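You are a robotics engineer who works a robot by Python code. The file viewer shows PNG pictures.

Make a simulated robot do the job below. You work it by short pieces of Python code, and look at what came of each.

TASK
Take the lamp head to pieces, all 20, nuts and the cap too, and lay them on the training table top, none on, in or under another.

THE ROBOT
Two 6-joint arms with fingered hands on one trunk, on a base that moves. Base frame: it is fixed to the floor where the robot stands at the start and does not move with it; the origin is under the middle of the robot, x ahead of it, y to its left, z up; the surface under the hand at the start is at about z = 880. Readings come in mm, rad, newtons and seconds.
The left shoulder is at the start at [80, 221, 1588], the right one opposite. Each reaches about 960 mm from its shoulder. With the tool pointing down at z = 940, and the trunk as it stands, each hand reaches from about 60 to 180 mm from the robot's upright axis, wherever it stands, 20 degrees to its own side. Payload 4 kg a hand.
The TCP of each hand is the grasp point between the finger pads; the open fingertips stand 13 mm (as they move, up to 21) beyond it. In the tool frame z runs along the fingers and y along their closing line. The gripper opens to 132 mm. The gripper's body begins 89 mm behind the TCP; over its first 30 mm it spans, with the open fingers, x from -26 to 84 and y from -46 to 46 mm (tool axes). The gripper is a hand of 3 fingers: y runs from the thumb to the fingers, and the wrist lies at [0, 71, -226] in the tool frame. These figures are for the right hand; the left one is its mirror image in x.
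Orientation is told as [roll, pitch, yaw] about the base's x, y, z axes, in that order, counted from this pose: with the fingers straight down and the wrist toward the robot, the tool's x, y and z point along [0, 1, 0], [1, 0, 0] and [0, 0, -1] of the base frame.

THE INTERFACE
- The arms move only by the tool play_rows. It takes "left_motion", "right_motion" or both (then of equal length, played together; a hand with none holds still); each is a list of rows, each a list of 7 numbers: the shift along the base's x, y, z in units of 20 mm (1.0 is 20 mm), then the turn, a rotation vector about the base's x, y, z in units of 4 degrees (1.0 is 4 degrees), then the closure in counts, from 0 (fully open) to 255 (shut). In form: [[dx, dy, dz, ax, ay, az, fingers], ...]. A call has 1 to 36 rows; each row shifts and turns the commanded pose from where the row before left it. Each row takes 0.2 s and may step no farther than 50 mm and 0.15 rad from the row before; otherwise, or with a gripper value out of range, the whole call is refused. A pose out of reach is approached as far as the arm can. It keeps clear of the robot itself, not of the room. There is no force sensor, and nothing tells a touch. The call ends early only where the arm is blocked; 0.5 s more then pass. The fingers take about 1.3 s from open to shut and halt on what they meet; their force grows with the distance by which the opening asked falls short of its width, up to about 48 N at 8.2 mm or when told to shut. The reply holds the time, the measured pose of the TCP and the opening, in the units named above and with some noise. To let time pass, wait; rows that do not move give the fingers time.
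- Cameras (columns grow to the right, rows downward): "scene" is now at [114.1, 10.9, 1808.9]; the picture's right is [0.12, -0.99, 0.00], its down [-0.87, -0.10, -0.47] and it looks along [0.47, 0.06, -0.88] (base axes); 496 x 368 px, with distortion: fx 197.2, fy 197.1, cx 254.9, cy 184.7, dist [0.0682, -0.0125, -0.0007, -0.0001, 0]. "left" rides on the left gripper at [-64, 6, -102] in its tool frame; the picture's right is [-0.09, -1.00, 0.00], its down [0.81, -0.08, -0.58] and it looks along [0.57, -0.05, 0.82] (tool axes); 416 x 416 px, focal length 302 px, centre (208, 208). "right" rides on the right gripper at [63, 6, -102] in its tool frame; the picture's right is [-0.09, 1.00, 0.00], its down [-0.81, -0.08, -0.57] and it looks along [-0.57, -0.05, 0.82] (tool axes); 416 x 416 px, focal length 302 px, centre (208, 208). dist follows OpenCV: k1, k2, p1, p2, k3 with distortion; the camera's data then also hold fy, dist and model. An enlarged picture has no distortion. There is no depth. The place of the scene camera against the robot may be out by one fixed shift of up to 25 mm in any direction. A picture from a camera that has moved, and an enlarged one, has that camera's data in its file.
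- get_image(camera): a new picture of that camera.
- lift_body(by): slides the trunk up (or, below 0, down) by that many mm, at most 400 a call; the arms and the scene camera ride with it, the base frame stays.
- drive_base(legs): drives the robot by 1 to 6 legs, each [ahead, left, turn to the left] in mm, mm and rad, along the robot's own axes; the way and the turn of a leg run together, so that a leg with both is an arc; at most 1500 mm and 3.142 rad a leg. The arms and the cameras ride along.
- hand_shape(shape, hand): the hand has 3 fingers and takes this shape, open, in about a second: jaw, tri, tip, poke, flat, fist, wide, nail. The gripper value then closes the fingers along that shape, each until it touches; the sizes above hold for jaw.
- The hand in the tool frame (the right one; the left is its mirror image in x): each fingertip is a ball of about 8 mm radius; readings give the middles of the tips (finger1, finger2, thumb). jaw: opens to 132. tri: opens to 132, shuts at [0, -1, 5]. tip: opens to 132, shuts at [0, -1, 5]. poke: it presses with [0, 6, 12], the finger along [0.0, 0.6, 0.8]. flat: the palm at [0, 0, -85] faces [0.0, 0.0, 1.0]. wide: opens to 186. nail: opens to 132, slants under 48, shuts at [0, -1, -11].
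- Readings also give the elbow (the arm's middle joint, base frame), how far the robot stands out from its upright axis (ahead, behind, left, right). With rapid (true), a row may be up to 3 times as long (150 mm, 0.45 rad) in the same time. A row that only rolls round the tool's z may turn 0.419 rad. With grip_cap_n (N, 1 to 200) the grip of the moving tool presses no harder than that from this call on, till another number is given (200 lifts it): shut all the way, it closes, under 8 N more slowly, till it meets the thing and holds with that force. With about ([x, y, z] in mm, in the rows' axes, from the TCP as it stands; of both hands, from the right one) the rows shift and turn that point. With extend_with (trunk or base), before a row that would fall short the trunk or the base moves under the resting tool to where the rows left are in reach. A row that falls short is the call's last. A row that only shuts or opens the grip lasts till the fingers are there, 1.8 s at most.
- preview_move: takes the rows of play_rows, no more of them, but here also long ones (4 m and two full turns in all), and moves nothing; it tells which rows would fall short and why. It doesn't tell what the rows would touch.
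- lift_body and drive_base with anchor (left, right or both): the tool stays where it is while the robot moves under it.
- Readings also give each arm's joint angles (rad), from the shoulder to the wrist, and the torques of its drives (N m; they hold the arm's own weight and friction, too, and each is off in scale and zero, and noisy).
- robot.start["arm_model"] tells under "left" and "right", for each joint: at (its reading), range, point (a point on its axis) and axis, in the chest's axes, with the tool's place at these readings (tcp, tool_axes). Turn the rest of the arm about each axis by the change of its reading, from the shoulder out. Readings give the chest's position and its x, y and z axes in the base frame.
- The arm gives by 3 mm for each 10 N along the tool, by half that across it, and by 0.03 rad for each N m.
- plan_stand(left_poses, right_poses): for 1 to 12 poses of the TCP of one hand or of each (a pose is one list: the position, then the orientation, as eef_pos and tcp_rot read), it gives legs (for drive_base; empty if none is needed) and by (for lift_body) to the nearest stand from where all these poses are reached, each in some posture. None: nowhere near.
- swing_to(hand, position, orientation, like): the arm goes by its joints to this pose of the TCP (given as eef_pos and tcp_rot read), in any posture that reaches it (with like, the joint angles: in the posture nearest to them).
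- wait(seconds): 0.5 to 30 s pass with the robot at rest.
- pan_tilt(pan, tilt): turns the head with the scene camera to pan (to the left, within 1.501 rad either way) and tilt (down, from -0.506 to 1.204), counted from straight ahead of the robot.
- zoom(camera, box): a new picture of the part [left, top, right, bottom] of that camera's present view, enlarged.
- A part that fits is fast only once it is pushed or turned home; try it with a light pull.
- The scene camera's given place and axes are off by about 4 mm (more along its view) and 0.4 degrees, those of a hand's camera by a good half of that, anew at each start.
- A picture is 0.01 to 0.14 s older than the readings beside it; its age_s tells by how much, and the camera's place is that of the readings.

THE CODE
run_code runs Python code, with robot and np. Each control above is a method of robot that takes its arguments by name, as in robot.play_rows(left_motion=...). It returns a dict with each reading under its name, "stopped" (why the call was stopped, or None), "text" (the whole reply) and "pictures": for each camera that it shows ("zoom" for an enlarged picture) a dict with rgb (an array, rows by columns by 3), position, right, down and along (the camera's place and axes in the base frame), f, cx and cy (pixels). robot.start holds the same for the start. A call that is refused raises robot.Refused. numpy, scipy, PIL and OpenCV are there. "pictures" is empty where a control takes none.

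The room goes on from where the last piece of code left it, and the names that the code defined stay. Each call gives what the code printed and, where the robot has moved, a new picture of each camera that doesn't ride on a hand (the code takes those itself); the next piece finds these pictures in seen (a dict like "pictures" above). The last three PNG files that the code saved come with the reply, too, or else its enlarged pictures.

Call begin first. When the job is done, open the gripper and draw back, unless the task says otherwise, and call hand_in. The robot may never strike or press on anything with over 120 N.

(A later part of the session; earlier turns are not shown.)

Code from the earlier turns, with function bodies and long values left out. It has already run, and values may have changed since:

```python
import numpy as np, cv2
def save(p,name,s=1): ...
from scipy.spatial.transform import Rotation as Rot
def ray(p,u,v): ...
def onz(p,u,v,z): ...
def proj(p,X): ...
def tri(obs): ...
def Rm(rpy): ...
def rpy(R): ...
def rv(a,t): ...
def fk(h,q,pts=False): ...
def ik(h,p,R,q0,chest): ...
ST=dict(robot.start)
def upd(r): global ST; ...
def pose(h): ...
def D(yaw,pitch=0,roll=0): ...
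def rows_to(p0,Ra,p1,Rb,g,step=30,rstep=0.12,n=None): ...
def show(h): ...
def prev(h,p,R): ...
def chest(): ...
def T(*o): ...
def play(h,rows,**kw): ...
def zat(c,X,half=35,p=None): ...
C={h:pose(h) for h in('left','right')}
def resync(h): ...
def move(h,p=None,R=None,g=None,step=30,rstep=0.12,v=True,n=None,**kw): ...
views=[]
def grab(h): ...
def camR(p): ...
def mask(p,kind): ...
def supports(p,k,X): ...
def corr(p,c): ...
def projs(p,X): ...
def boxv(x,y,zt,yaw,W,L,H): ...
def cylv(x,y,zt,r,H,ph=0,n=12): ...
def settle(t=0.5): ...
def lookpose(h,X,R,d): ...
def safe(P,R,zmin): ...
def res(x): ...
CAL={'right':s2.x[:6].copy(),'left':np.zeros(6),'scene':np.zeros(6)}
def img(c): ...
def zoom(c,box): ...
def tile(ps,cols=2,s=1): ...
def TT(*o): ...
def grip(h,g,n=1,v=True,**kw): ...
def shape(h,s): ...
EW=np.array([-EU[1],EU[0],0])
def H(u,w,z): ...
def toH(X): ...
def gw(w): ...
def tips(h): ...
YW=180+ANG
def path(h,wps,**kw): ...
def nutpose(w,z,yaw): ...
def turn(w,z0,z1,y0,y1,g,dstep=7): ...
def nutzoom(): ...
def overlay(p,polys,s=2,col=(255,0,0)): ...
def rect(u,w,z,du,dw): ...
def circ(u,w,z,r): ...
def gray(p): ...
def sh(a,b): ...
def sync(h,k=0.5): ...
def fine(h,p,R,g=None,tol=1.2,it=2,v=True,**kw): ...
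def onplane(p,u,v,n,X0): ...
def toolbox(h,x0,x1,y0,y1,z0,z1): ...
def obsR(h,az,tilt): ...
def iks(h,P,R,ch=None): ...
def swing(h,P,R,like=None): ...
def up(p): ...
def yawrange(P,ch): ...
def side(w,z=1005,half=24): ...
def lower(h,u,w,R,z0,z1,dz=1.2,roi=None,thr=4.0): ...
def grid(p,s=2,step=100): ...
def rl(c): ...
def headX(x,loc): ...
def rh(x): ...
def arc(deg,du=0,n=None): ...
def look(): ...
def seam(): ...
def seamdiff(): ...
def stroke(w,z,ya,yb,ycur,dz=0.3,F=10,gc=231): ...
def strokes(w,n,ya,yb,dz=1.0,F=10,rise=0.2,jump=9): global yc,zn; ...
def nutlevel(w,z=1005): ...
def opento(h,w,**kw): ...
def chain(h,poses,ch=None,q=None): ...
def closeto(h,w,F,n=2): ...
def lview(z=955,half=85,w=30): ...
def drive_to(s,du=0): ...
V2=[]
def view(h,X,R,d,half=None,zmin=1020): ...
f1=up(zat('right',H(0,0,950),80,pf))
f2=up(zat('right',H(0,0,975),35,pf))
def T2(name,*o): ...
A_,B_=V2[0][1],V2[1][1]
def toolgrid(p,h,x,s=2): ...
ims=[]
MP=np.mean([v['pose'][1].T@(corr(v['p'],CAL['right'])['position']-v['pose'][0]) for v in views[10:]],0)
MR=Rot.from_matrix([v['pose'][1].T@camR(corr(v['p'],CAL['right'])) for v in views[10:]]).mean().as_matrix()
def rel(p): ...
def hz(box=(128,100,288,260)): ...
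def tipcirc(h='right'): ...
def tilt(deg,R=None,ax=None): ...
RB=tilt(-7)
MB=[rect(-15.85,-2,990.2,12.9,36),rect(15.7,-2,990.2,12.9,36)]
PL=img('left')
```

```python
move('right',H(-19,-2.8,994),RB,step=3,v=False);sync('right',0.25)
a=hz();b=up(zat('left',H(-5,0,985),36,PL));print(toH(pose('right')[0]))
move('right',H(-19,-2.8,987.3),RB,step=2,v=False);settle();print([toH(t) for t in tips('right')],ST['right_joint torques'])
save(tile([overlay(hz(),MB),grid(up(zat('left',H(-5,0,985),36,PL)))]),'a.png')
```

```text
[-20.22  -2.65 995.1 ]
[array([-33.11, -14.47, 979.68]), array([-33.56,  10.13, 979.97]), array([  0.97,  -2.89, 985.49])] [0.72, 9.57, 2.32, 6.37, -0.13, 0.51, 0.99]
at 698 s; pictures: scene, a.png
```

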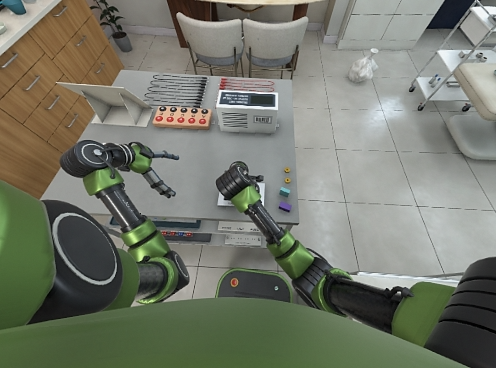

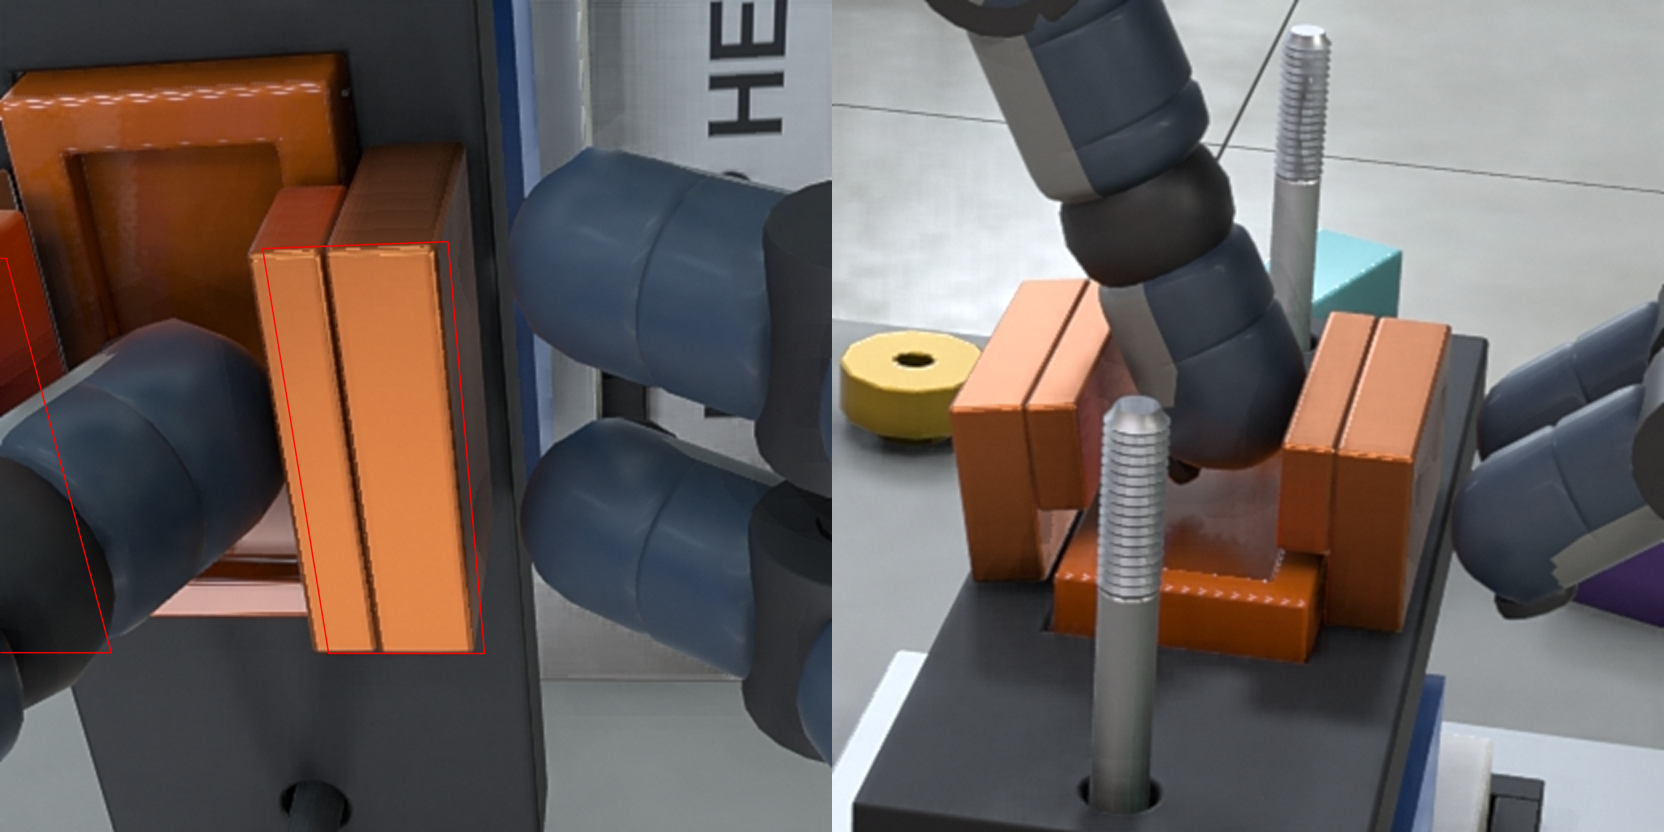

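```python
closeto('right',6,7)
a=up(zat('left',H(-5,0,985),36,PL));a2=hz()
move('right',H(-18.5,-2.8,993),RB,step=1.5,v=False);settle();print([toH(t) for t in tips('right')],ST['right_joint torques'])
b=up(zat('left',H(-5,0,985),36,PL))
save(tile([a2,a,hz(),b],4),'a.png',1.1)
```

```text
closed w 10.1 span-16 10.2 [[11.1, 12.7, 5.0], [-12.1, 12.2, 5.8], [-0.3, -13.8, 4.2]]
[array([-29.16, -12.68, 985.47]), array([-29.89,  11.23, 984.71]), array([ -3.29,  -0.77, 990.05])] [0.7, 9.9, 2.74, 6.64, -0.35, 0.8, 0.99]
at 702 s; pictures: scene, a.png
```

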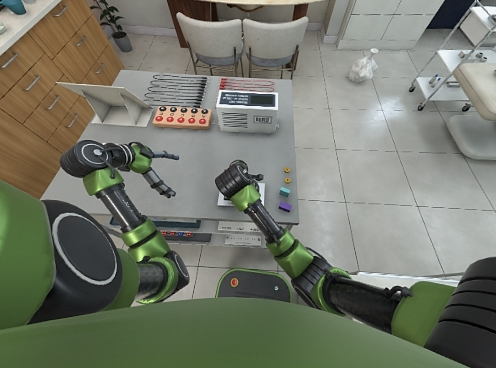

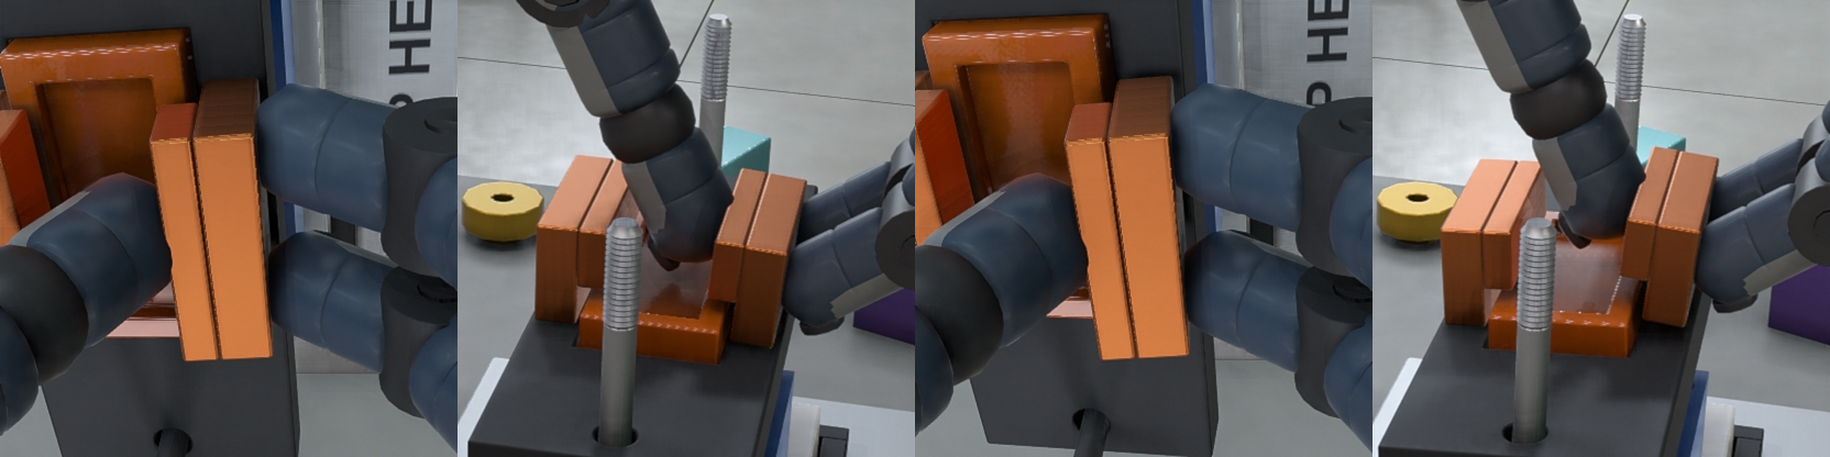

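```python
move('right',H(-19,-2.8,1000),RB,step=1.5,v=False);a=up(zat('left',H(-5,0,985),40,PL))
move('right',H(-19,-2.8,1025),RB,step=4,v=False);b=up(zat('left',H(-5,0,995),45,PL))
save(tile([grid(a),grid(b)]),'a.png')
```

```text
at 705 s; pictures: scene, a.png
```

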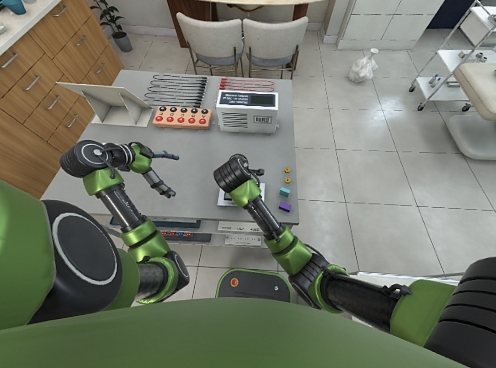

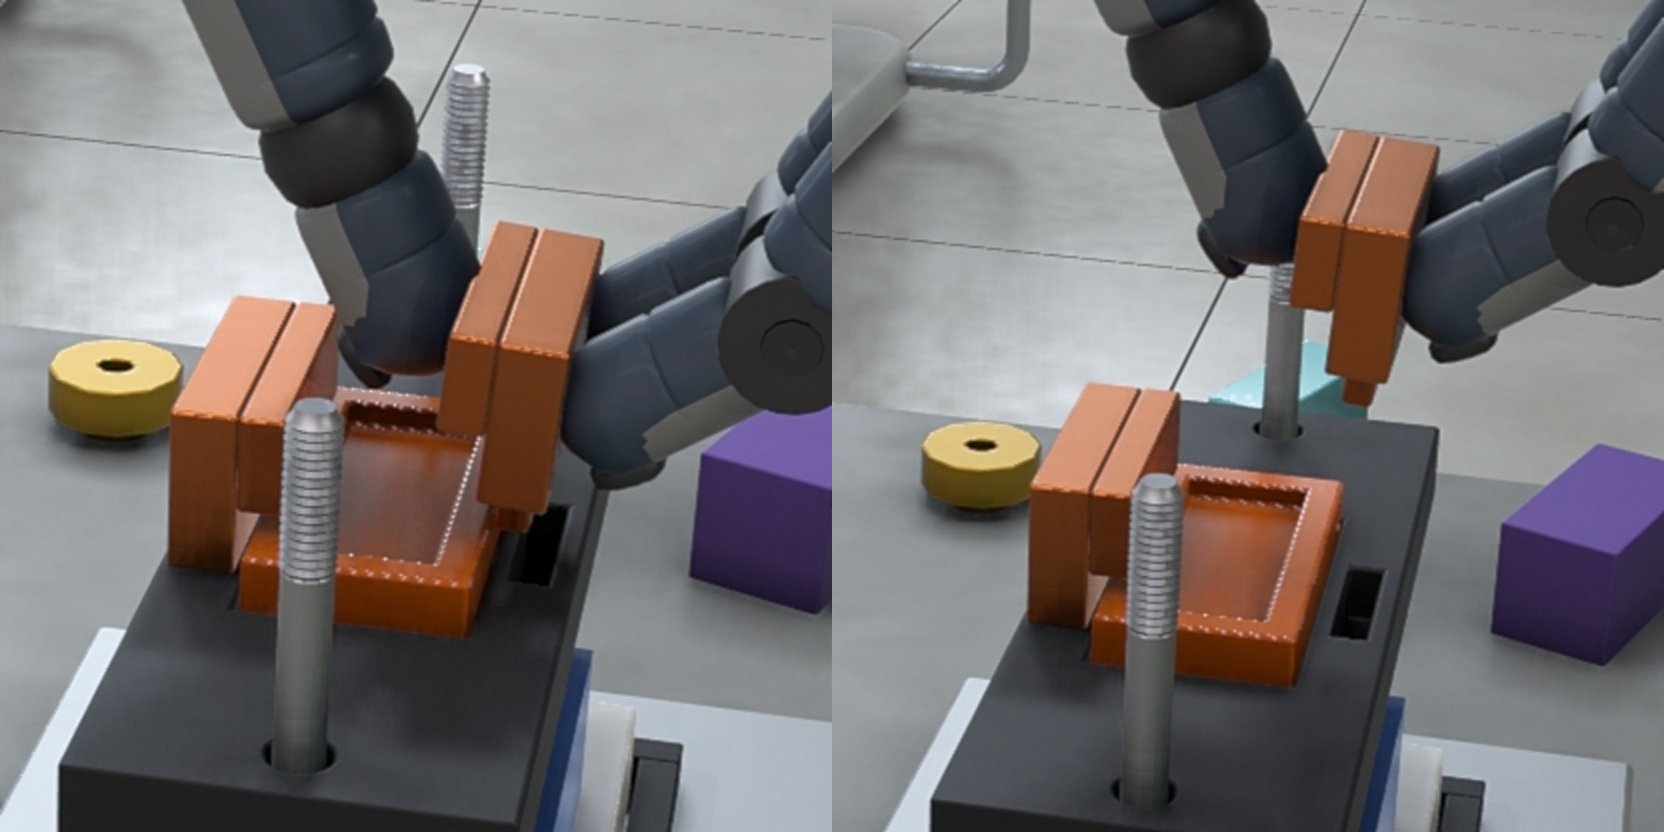

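```python
move('right',H(-19,-2.8,1050),RB,step=8,v=False)
RP=tilt(10)
chain('right',[(H(175,-115,1050),RP),(H(175,-115,900),RP)])
move('right',H(175,-115,1050),RP,step=20,v=False)
move('right',H(175,-115,930),RP,step=20,v=False)
lower('right',175,-115,RP,906,898,roi=(185,140,225,235))
pa=img('right');print([toH(t) for t in tips('right')]);PL=img('left')
save(tile([grid(pa),grid(up(zat('left',H(175,-115,895),25,PL)))]),'a.png',0.8)
```

```text
[ 175. -115. 1050.] 184 [-0.39  0.66  0.    1.28 -0.16 -1.45 -2.84] OK
[ 175. -115.  900.] 184 [-0.39  0.63  0.    0.89 -0.19 -1.03 -2.76] OK
['z904.8 e-1.0 dt0.4 d2.0', 'z903.6 e0.9 dt-0.4 d3.8', 'z902.4 e1.5 dt-1.1 d6.1', 'z901.2 e2.2 dt-2.3 d10.3']
[array([ 163.86, -126.01,  901.46]), array([ 164.05, -101.71,  900.33]), array([ 190.17, -113.6 ,  896.93])]
at 717 s; pictures: scene, a.png
```

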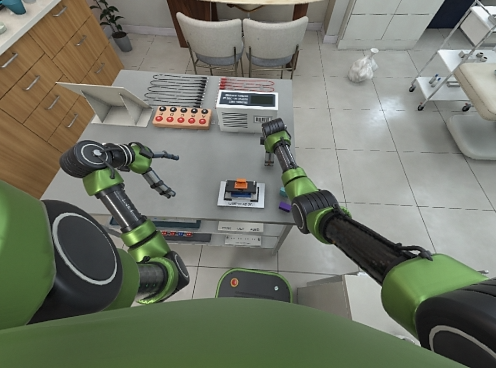

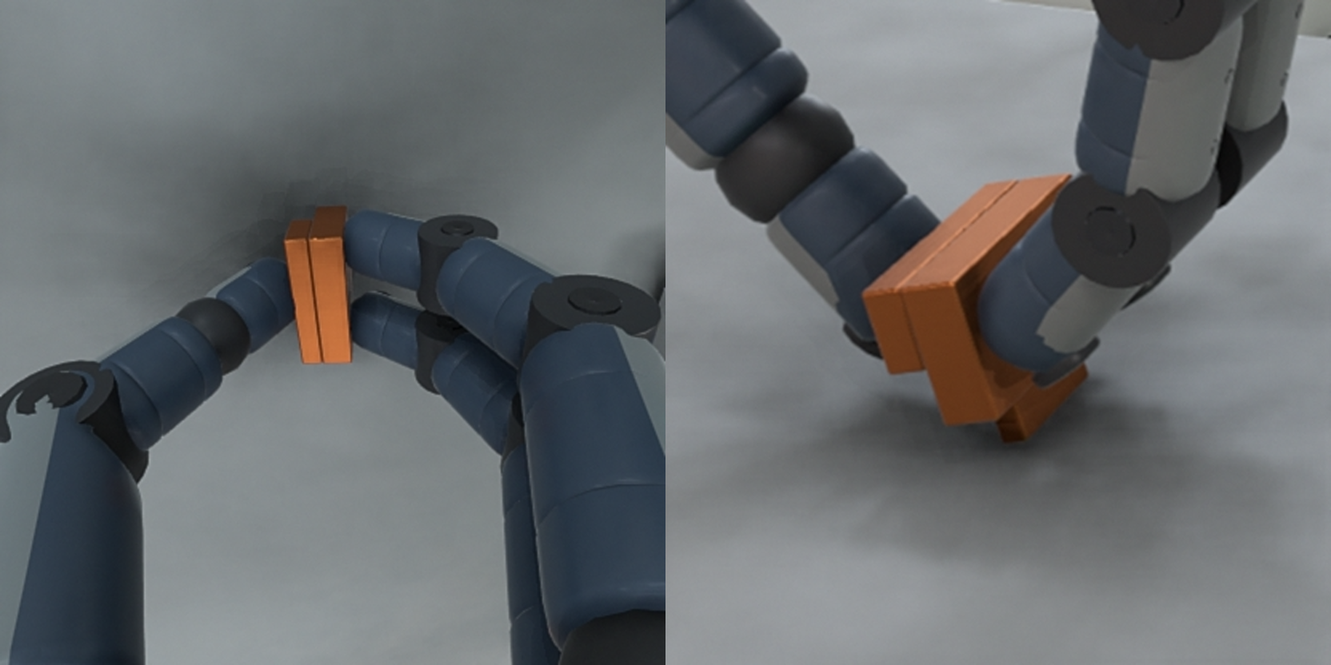

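```python
def slowopen(h,w0,w1,n,dP=(0,0,0)):
    P,R=C[h];dP=np.array(dP,float)
    return path(h,[(P+dP*i/n,R,gw(w0+(w1-w0)*i/n),1) for i in range(1,n+1)])
slowopen('right',8,40,10);a=up(zat('left',H(180,-115,895),25,PL))
slowopen('right',40,66,8);opento('right',66);b=up(zat('left',H(180,-115,895),25,PL))
sync('right');move('right',H(175,-115,950),RP,step=8,v=False)
save(tile([a,b,img('right')],3),'a.png',1.3)
```

```text
open 65.1
at 727 s; pictures: scene, a.png
```

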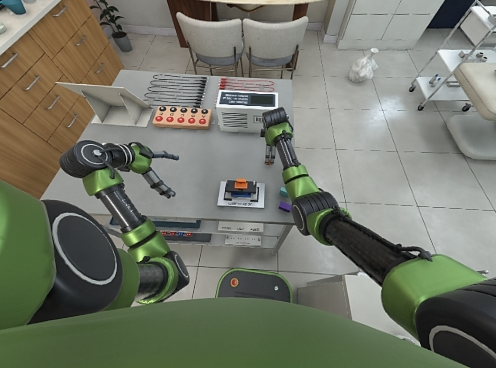

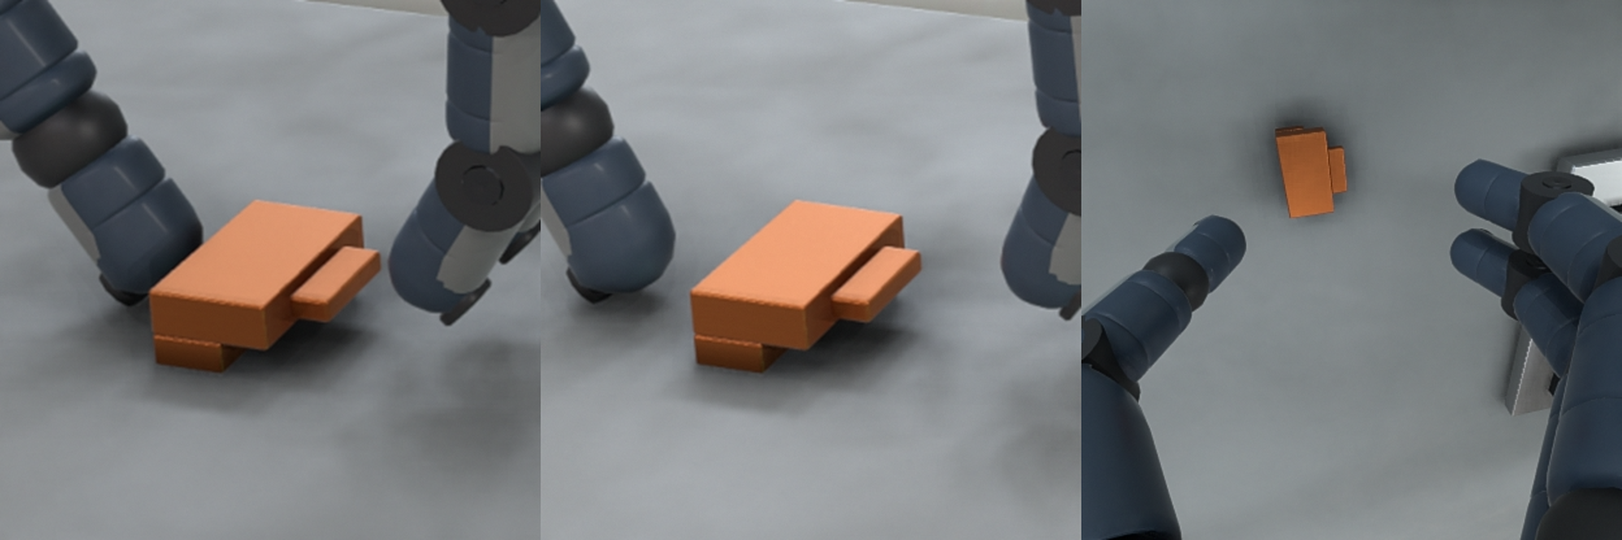

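```python
move('right',H(175,-115,1045),D(YW),g=gw(24),v=False)
move('right',H(15.5,-2.5,1045),D(YW),v=False)
fine('right',H(15.5,-2.5,1005),D(YW),step=10);a=overlay(hz(),MB[1:]+tipcirc())
move('right',H(15.5,-2.5,990.8),step=3,v=False);settle();print([toH(t) for t in tips('right')],ST['right_joint torques']);PL=img('left')
save(tile([a,grid(up(zat('left',H(10,0,985),36,PL)))]),'a.png',0.9)
```

```text
right fine H [  15.58   -3.75 1003.9 ] err [ 0.17 -1.24 -1.1 ] [-0.06  0.11 -0.2 ] q [-0.76  0.28  0.    1.74 -0.43 -1.46 -2.52]
[array([ -4.15, -14.36, 983.88]), array([ -2.87,   9.53, 983.5 ]), array([ 37.99,  -2.4 , 984.96])] [1.05, 12.1, 2.51, 6.44, 0.01, 0.37, 0.93]
at 736 s; pictures: scene, a.png
```

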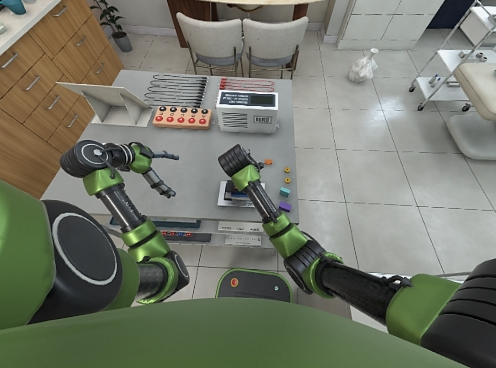

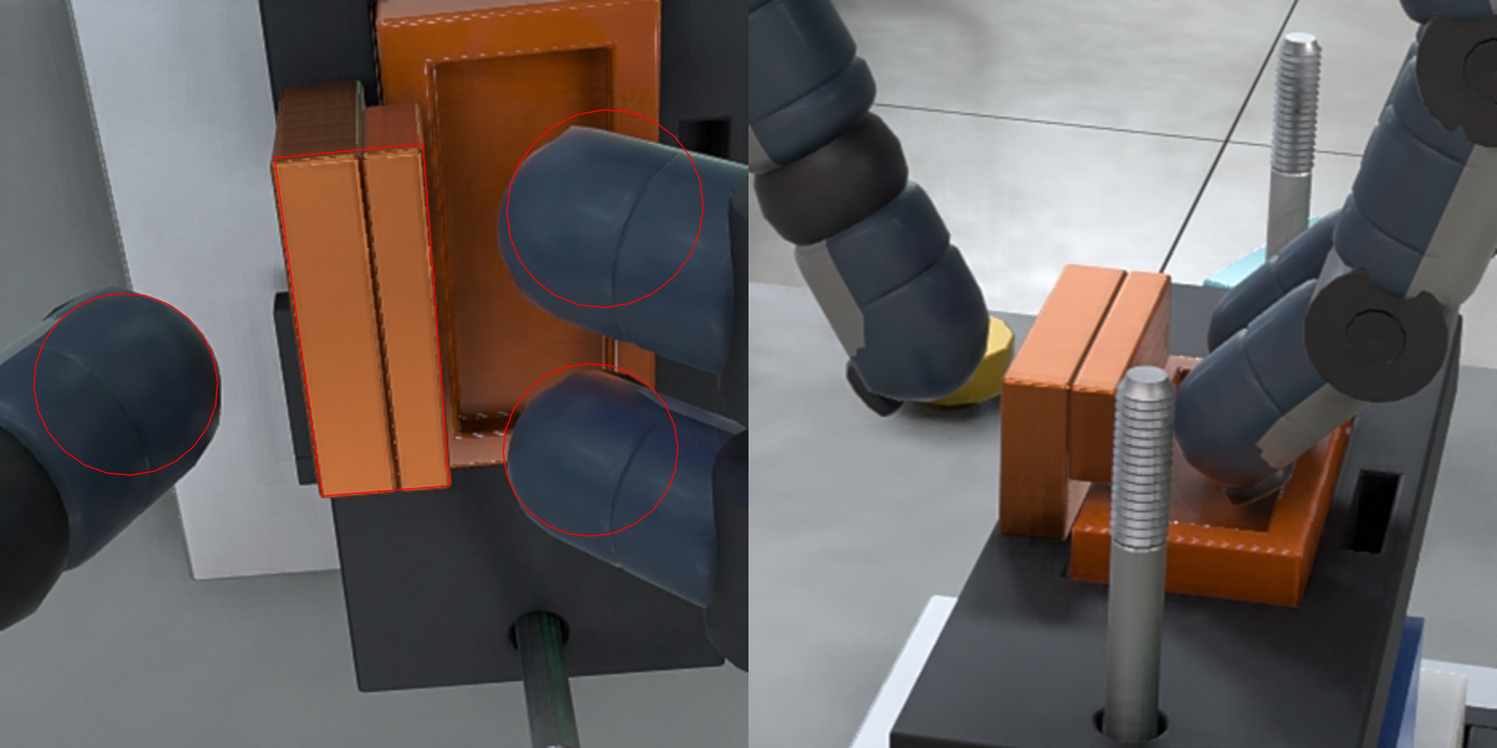

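```python
closeto('right',6,7)
a=up(zat('left',H(10,0,985),36,PL))
move('right',H(15.5,-2.5,1000),step=1.5,v=False);b=up(zat('left',H(10,0,985),36,PL))
move('right',H(15.5,-2.5,1020),step=4,v=False);c=up(zat('left',H(10,0,995),45,PL))
save(tile([a,b,c,img('right')],4),'a.png',1.1)
```

```text
closed w 12.0 span-16 10.8 [[11.6, 12.4, 4.8], [-12.1, 13.1, 4.8], [0.0, -14.0, 2.9]]
at 741 s; pictures: scene, a.png
```

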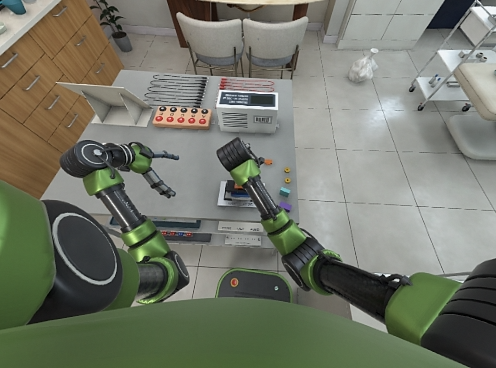

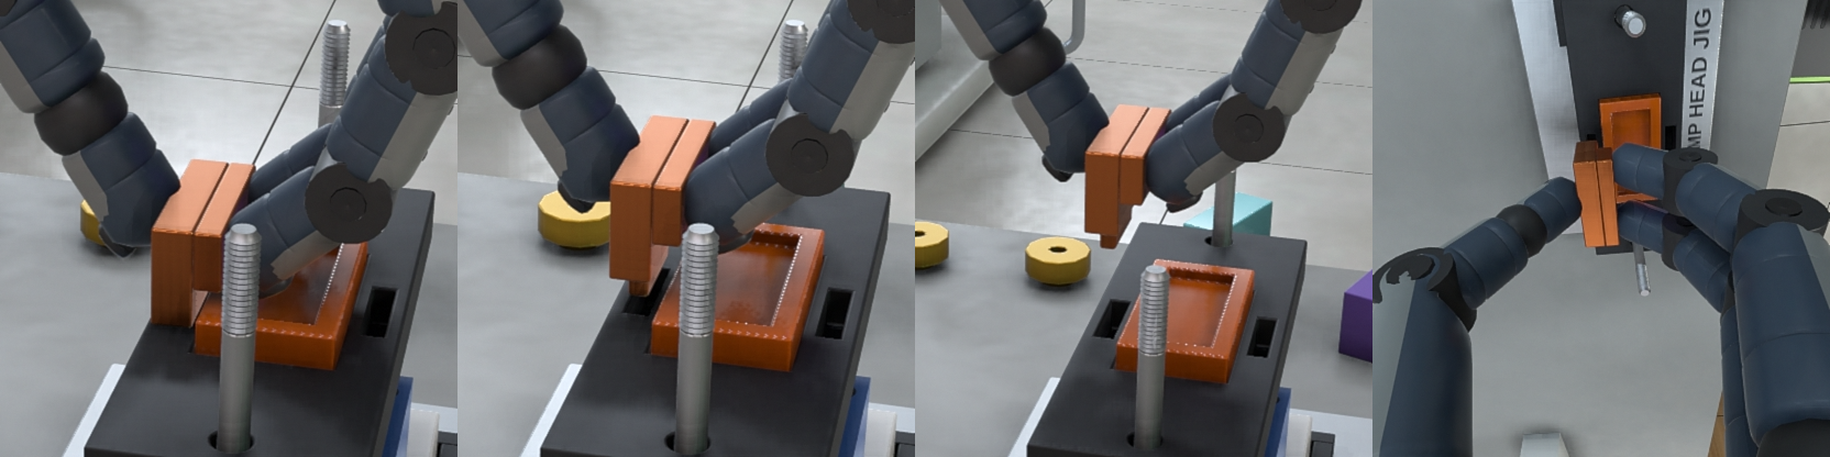

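```python
move('right',H(15.5,-2.5,1050),step=8,v=False)
RP=tilt(-10)
chain('right',[(H(190,-45,1050),RP),(H(190,-45,900),RP)])
move('right',H(190,-45,1050),RP,step=20,v=False)
move('right',H(190,-45,930),RP,step=20,v=False)
lower('right',190,-45,RP,908,899,roi=(185,140,225,235))
PL=img('left');a0=up(zat('left',H(185,-45,895),25,PL))
slowopen('right',8,40,10);a=up(zat('left',H(185,-45,895),25,PL))
slowopen('right',40,62,7);opento('right',62);b=up(zat('left',H(185,-45,895),25,PL))
sync('right');move('right',H(190,-45,950),RP,step=8,v=False)
save(tile([a0,a,b,img('right')],4),'a.png',1.1)
```

```text
[ 190.  -45. 1050.] 184 [-0.55  0.55  0.    1.4  -0.39 -1.17 -2.66] OK
[190. -45. 900.] 184 [-0.55  0.52  0.    1.01 -0.52 -0.79 -2.44] OK
['z906.8 e-0.9 dt-0.3 d1.1', 'z905.6 e0.3 dt-1.0 d2.5', 'z904.4 e1.2 dt-1.2 d4.1', 'z903.2 e1.2 dt-1.3 d9.0', 'z902.0 e2.4 dt-1.6 d7.8', 'z900.8 e3.3 dt-2.1 d10.2']
open 61.8
at 761 s; pictures: scene, a.png
```

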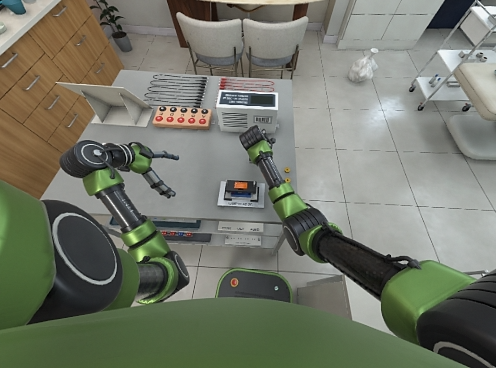

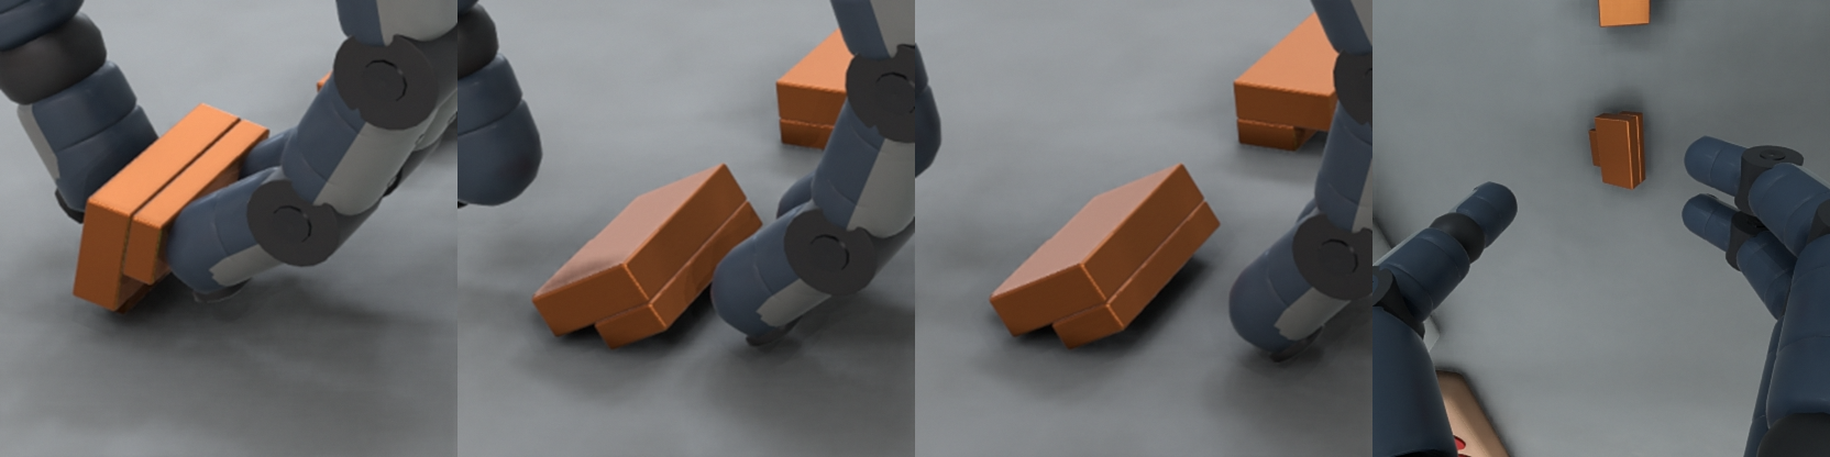

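```python
move('right',H(190,-45,1045),D(YW),v=False)
move('right',H(0,0,1050),D(YW),v=False)
shape('right','nail')
fine('right',H(0,0,1050),D(YW))
ims=[]
for w in (38,24):
    opento('right',w,grip_cap_n=10);PL=img('left');ims.append(toolgrid(up(zat('left',H(0,0,1060),50,PL)),'right',-6));print(ST['right_fingertips'])
ims+=[overlay(hz((108,80,308,280)),[rect(-0.7,-1,976,26,52),rect(-0.5,-1.7,970,47,126)]+tipcirc())]
save(tile(ims),'a.png')
```

```text
right fine H [   0.02    0.3  1049.4 ] err [ 0.   0.3 -0.6] [ 0.19 -0.22  0.21] q [-0.79  0.3   0.    1.85 -0.44 -1.58 -2.55]
open 37.1
[[12.0, 26.7, -10.4], [-11.8, 26.7, -11.3], [0.1, -28.0, -11.9]]
open 24.4
[[12.5, 20.6, -11.3], [-12.2, 19.6, -11.2], [0.2, -20.8, -12.5]]
at 769 s; pictures: scene, a.png
```

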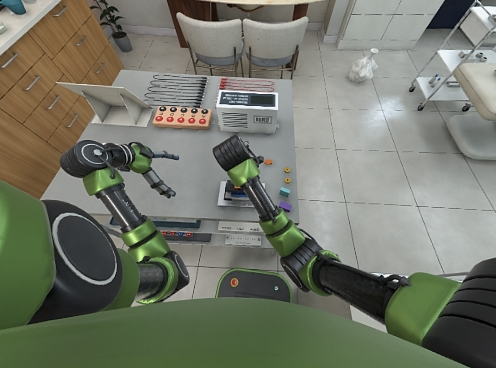

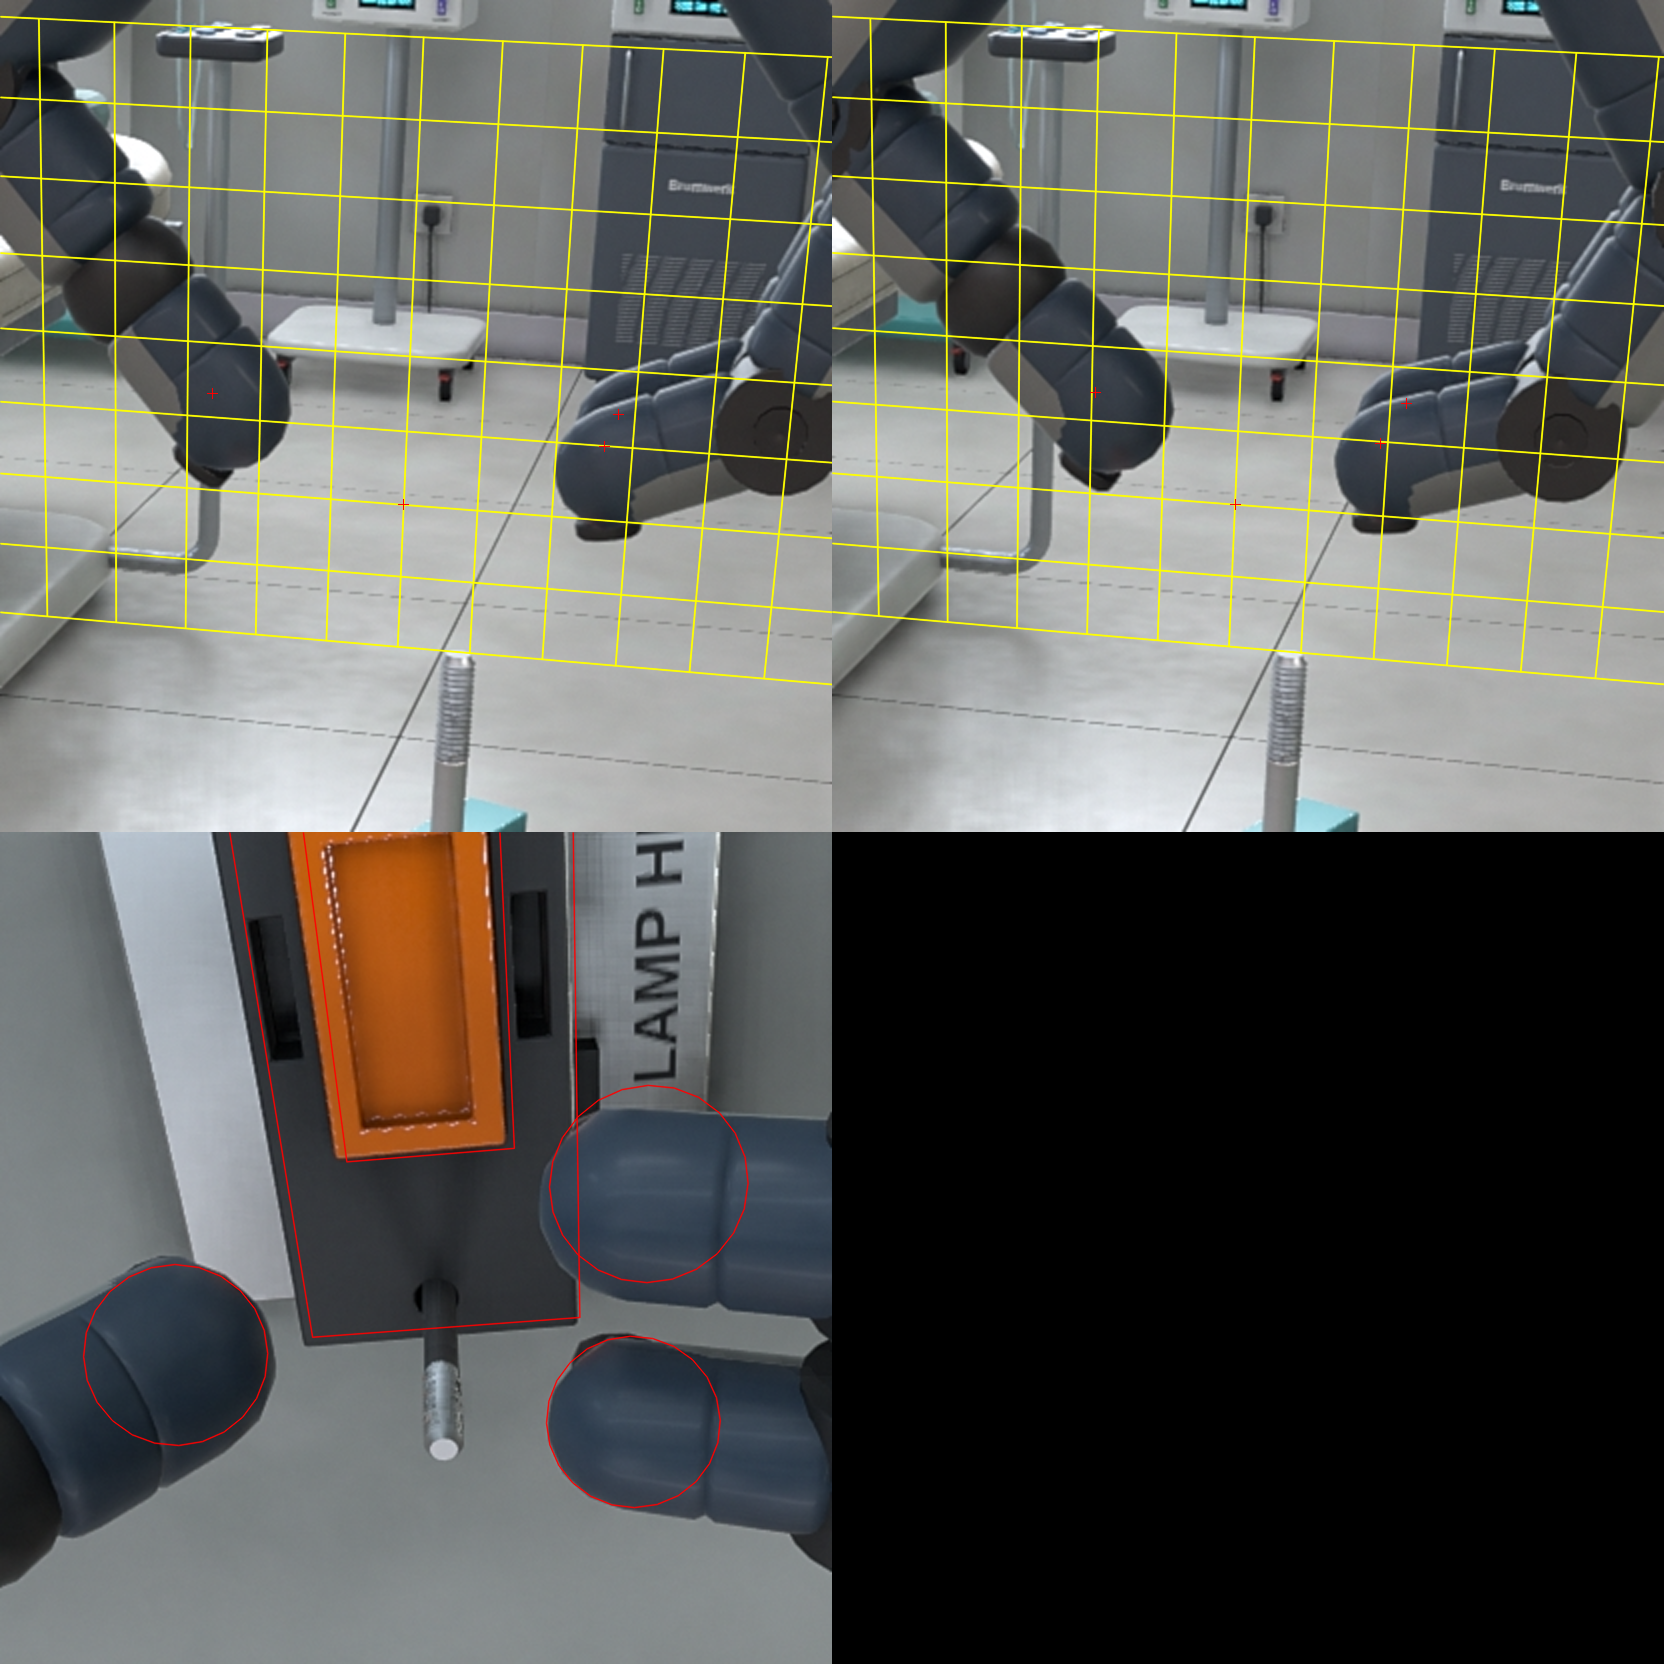

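```python
shape('right','jaw');opento('right',34,grip_cap_n=20)
RF=tilt(1.5)
fine('right',H(0,-1.5,1000),RF,step=10);a=overlay(hz(),[rect(0,-1.5,976,26,52)]+tipcirc())
fine('right',H(0,-1.5,985),RF,step=3);print([toH(t) for t in tips('right')],ST['right_joint torques']);PL=img('left')
save(tile([a,grid(up(zat('left',H(0,0,978),36,PL)))]),'a.png')
```

```text
open 34.9
right fine H [ -0.56  -2.37 999.3 ] err [-0.5 -0.9 -0.7] [-0.11 -0.08  0.15] q [-0.78  0.26  0.    1.76 -0.43 -1.48 -2.51]
right fine H [ -0.4   -1.48 986.1 ] err [-0.4 -0.   1.1] [-0.11 -0.08  0.15] q [-0.78  0.25  0.    1.73 -0.43 -1.45 -2.49]
[array([-26.07, -12.95, 982.26]), array([-25.55,  10.45, 981.6 ]), array([ 25.49,  -1.72, 981.15])] [0.7, 10.85, 2.32, 6.53, 0.0, 0.33, 1.0]
at 778 s; pictures: scene, a.png
```

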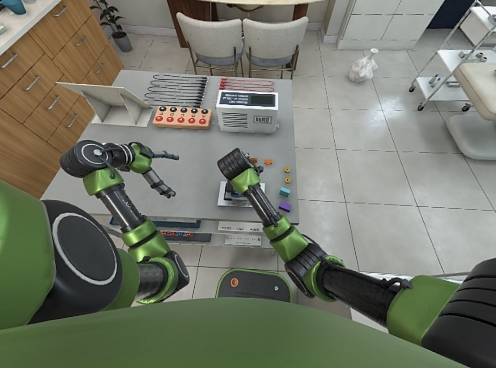

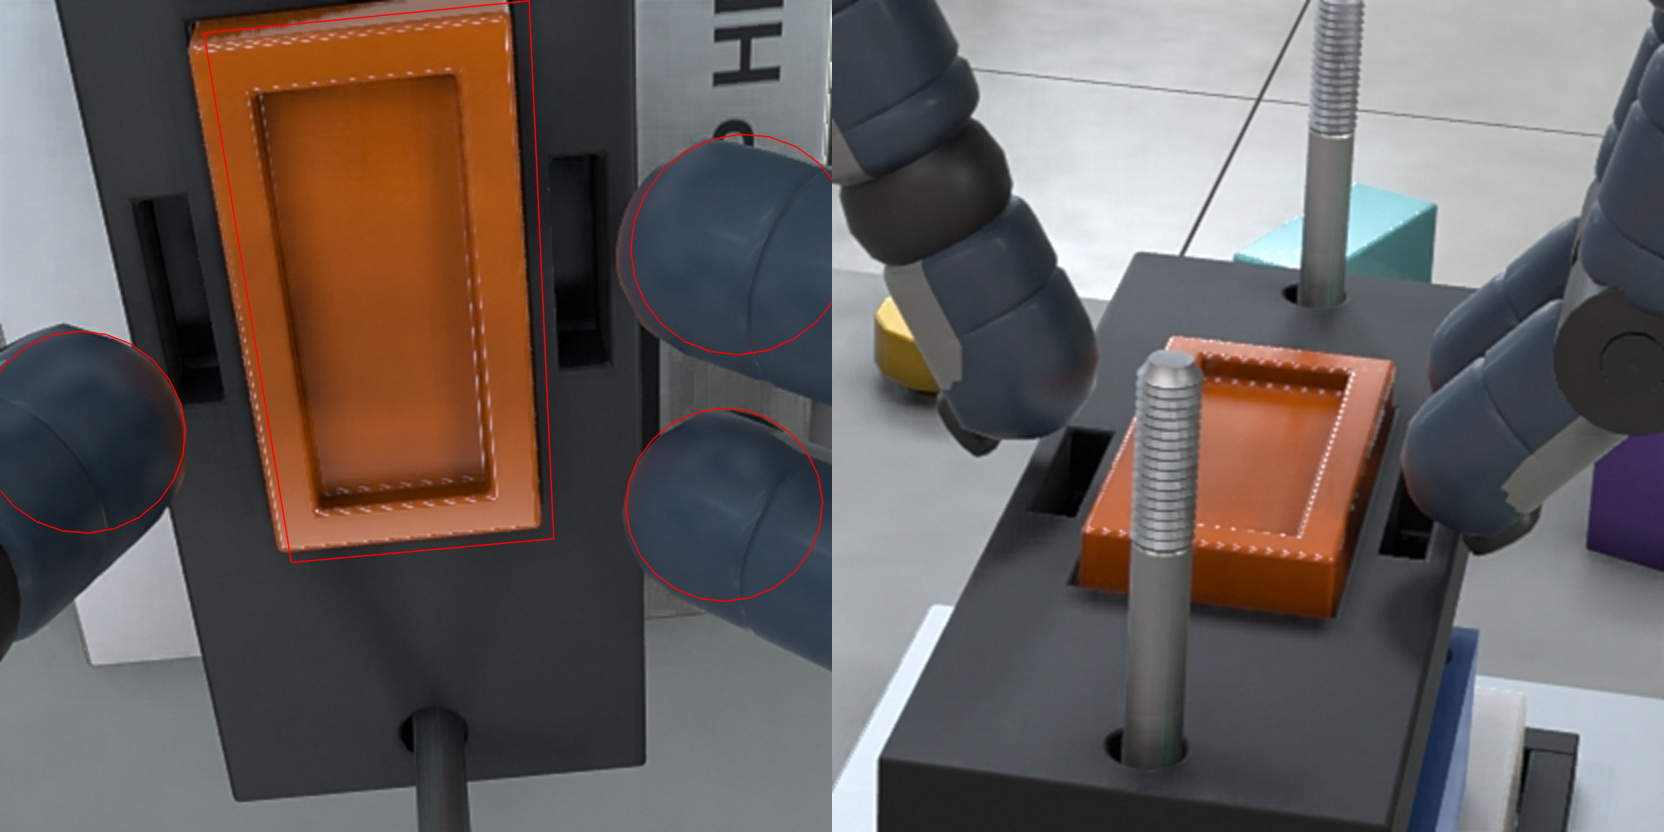

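```python
move('right',H(0.8,-1.5,982.6),RF,step=2,v=False);settle();print([toH(t) for t in tips('right')],ST['right_joint torques'])
a0=up(zat('left',H(0,0,978),36,PL))
closeto('right',16,6)
a=up(zat('left',H(0,0,978),36,PL))
move('right',H(0.8,-1.5,988),RF,step=1.5,v=False);b=up(zat('left',H(0,0,978),36,PL));print(ST['right_width'],ST['right_joint torques'])
save(tile([a0,a,b,hz()],2),'a.png',1.6)
```

```text
[array([-25.55, -12.83, 978.9 ]), array([-24.87,  10.57, 978.17]), array([ 26.08,  -1.95, 977.75])] [0.64, 11.11, 2.53, 6.5, 0.03, 0.29, 0.93]
closed w 25.4 span-16 25.2 [[12.2, 20.3, 5.3], [-12.1, 20.0, 4.7], [0.0, -21.1, 4.1]]
23.8 [-0.02, 11.62, 2.32, 5.91, 0.57, 0.25, 0.99]
at 784 s; pictures: scene, a.png
```

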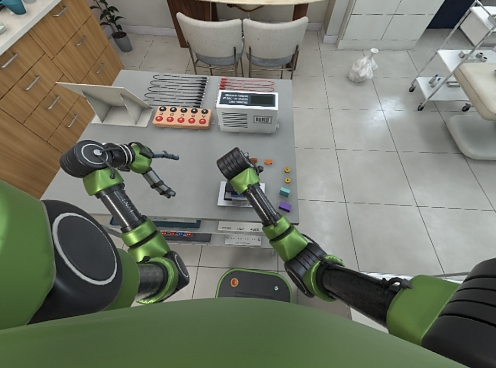

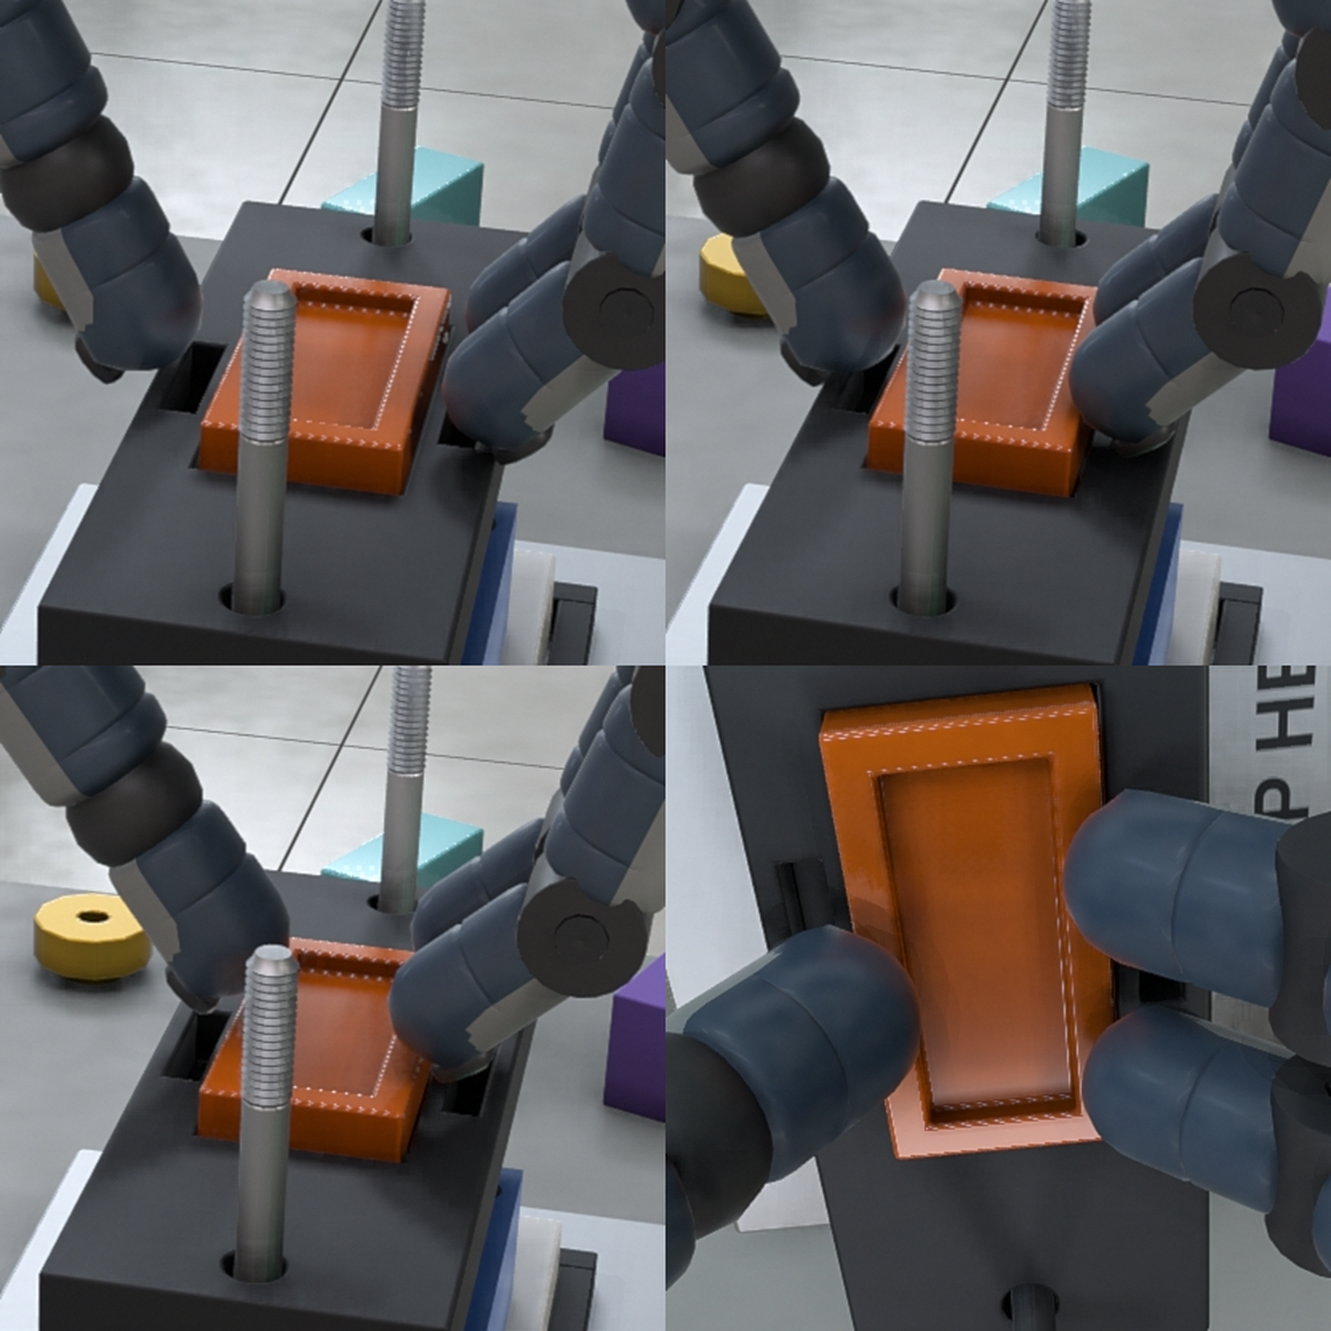

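```python
opento('right',36,grip_cap_n=10);sync('right')
fine('right',H(0.5,-1.5,1000),D(YW),step=5);a=hz((128,90,288,250))
save(tile([overlay(a,[rect(0,-1.5,976,26,52),rect(0,-1.7,969.3,47,126)]+tipcirc()),grid(up(zat('left',H(0,0,955),70,PL)))]),'a.png')
```

```text
open 36.3
right fine H [ -0.26  -0.88 999.7 ] err [-0.8   0.56 -0.3 ] [ 0.23 -0.04  0.15] q [-0.79  0.25  0.    1.77 -0.44 -1.46 -2.5 ]
at 786 s; pictures: scene, a.png
```

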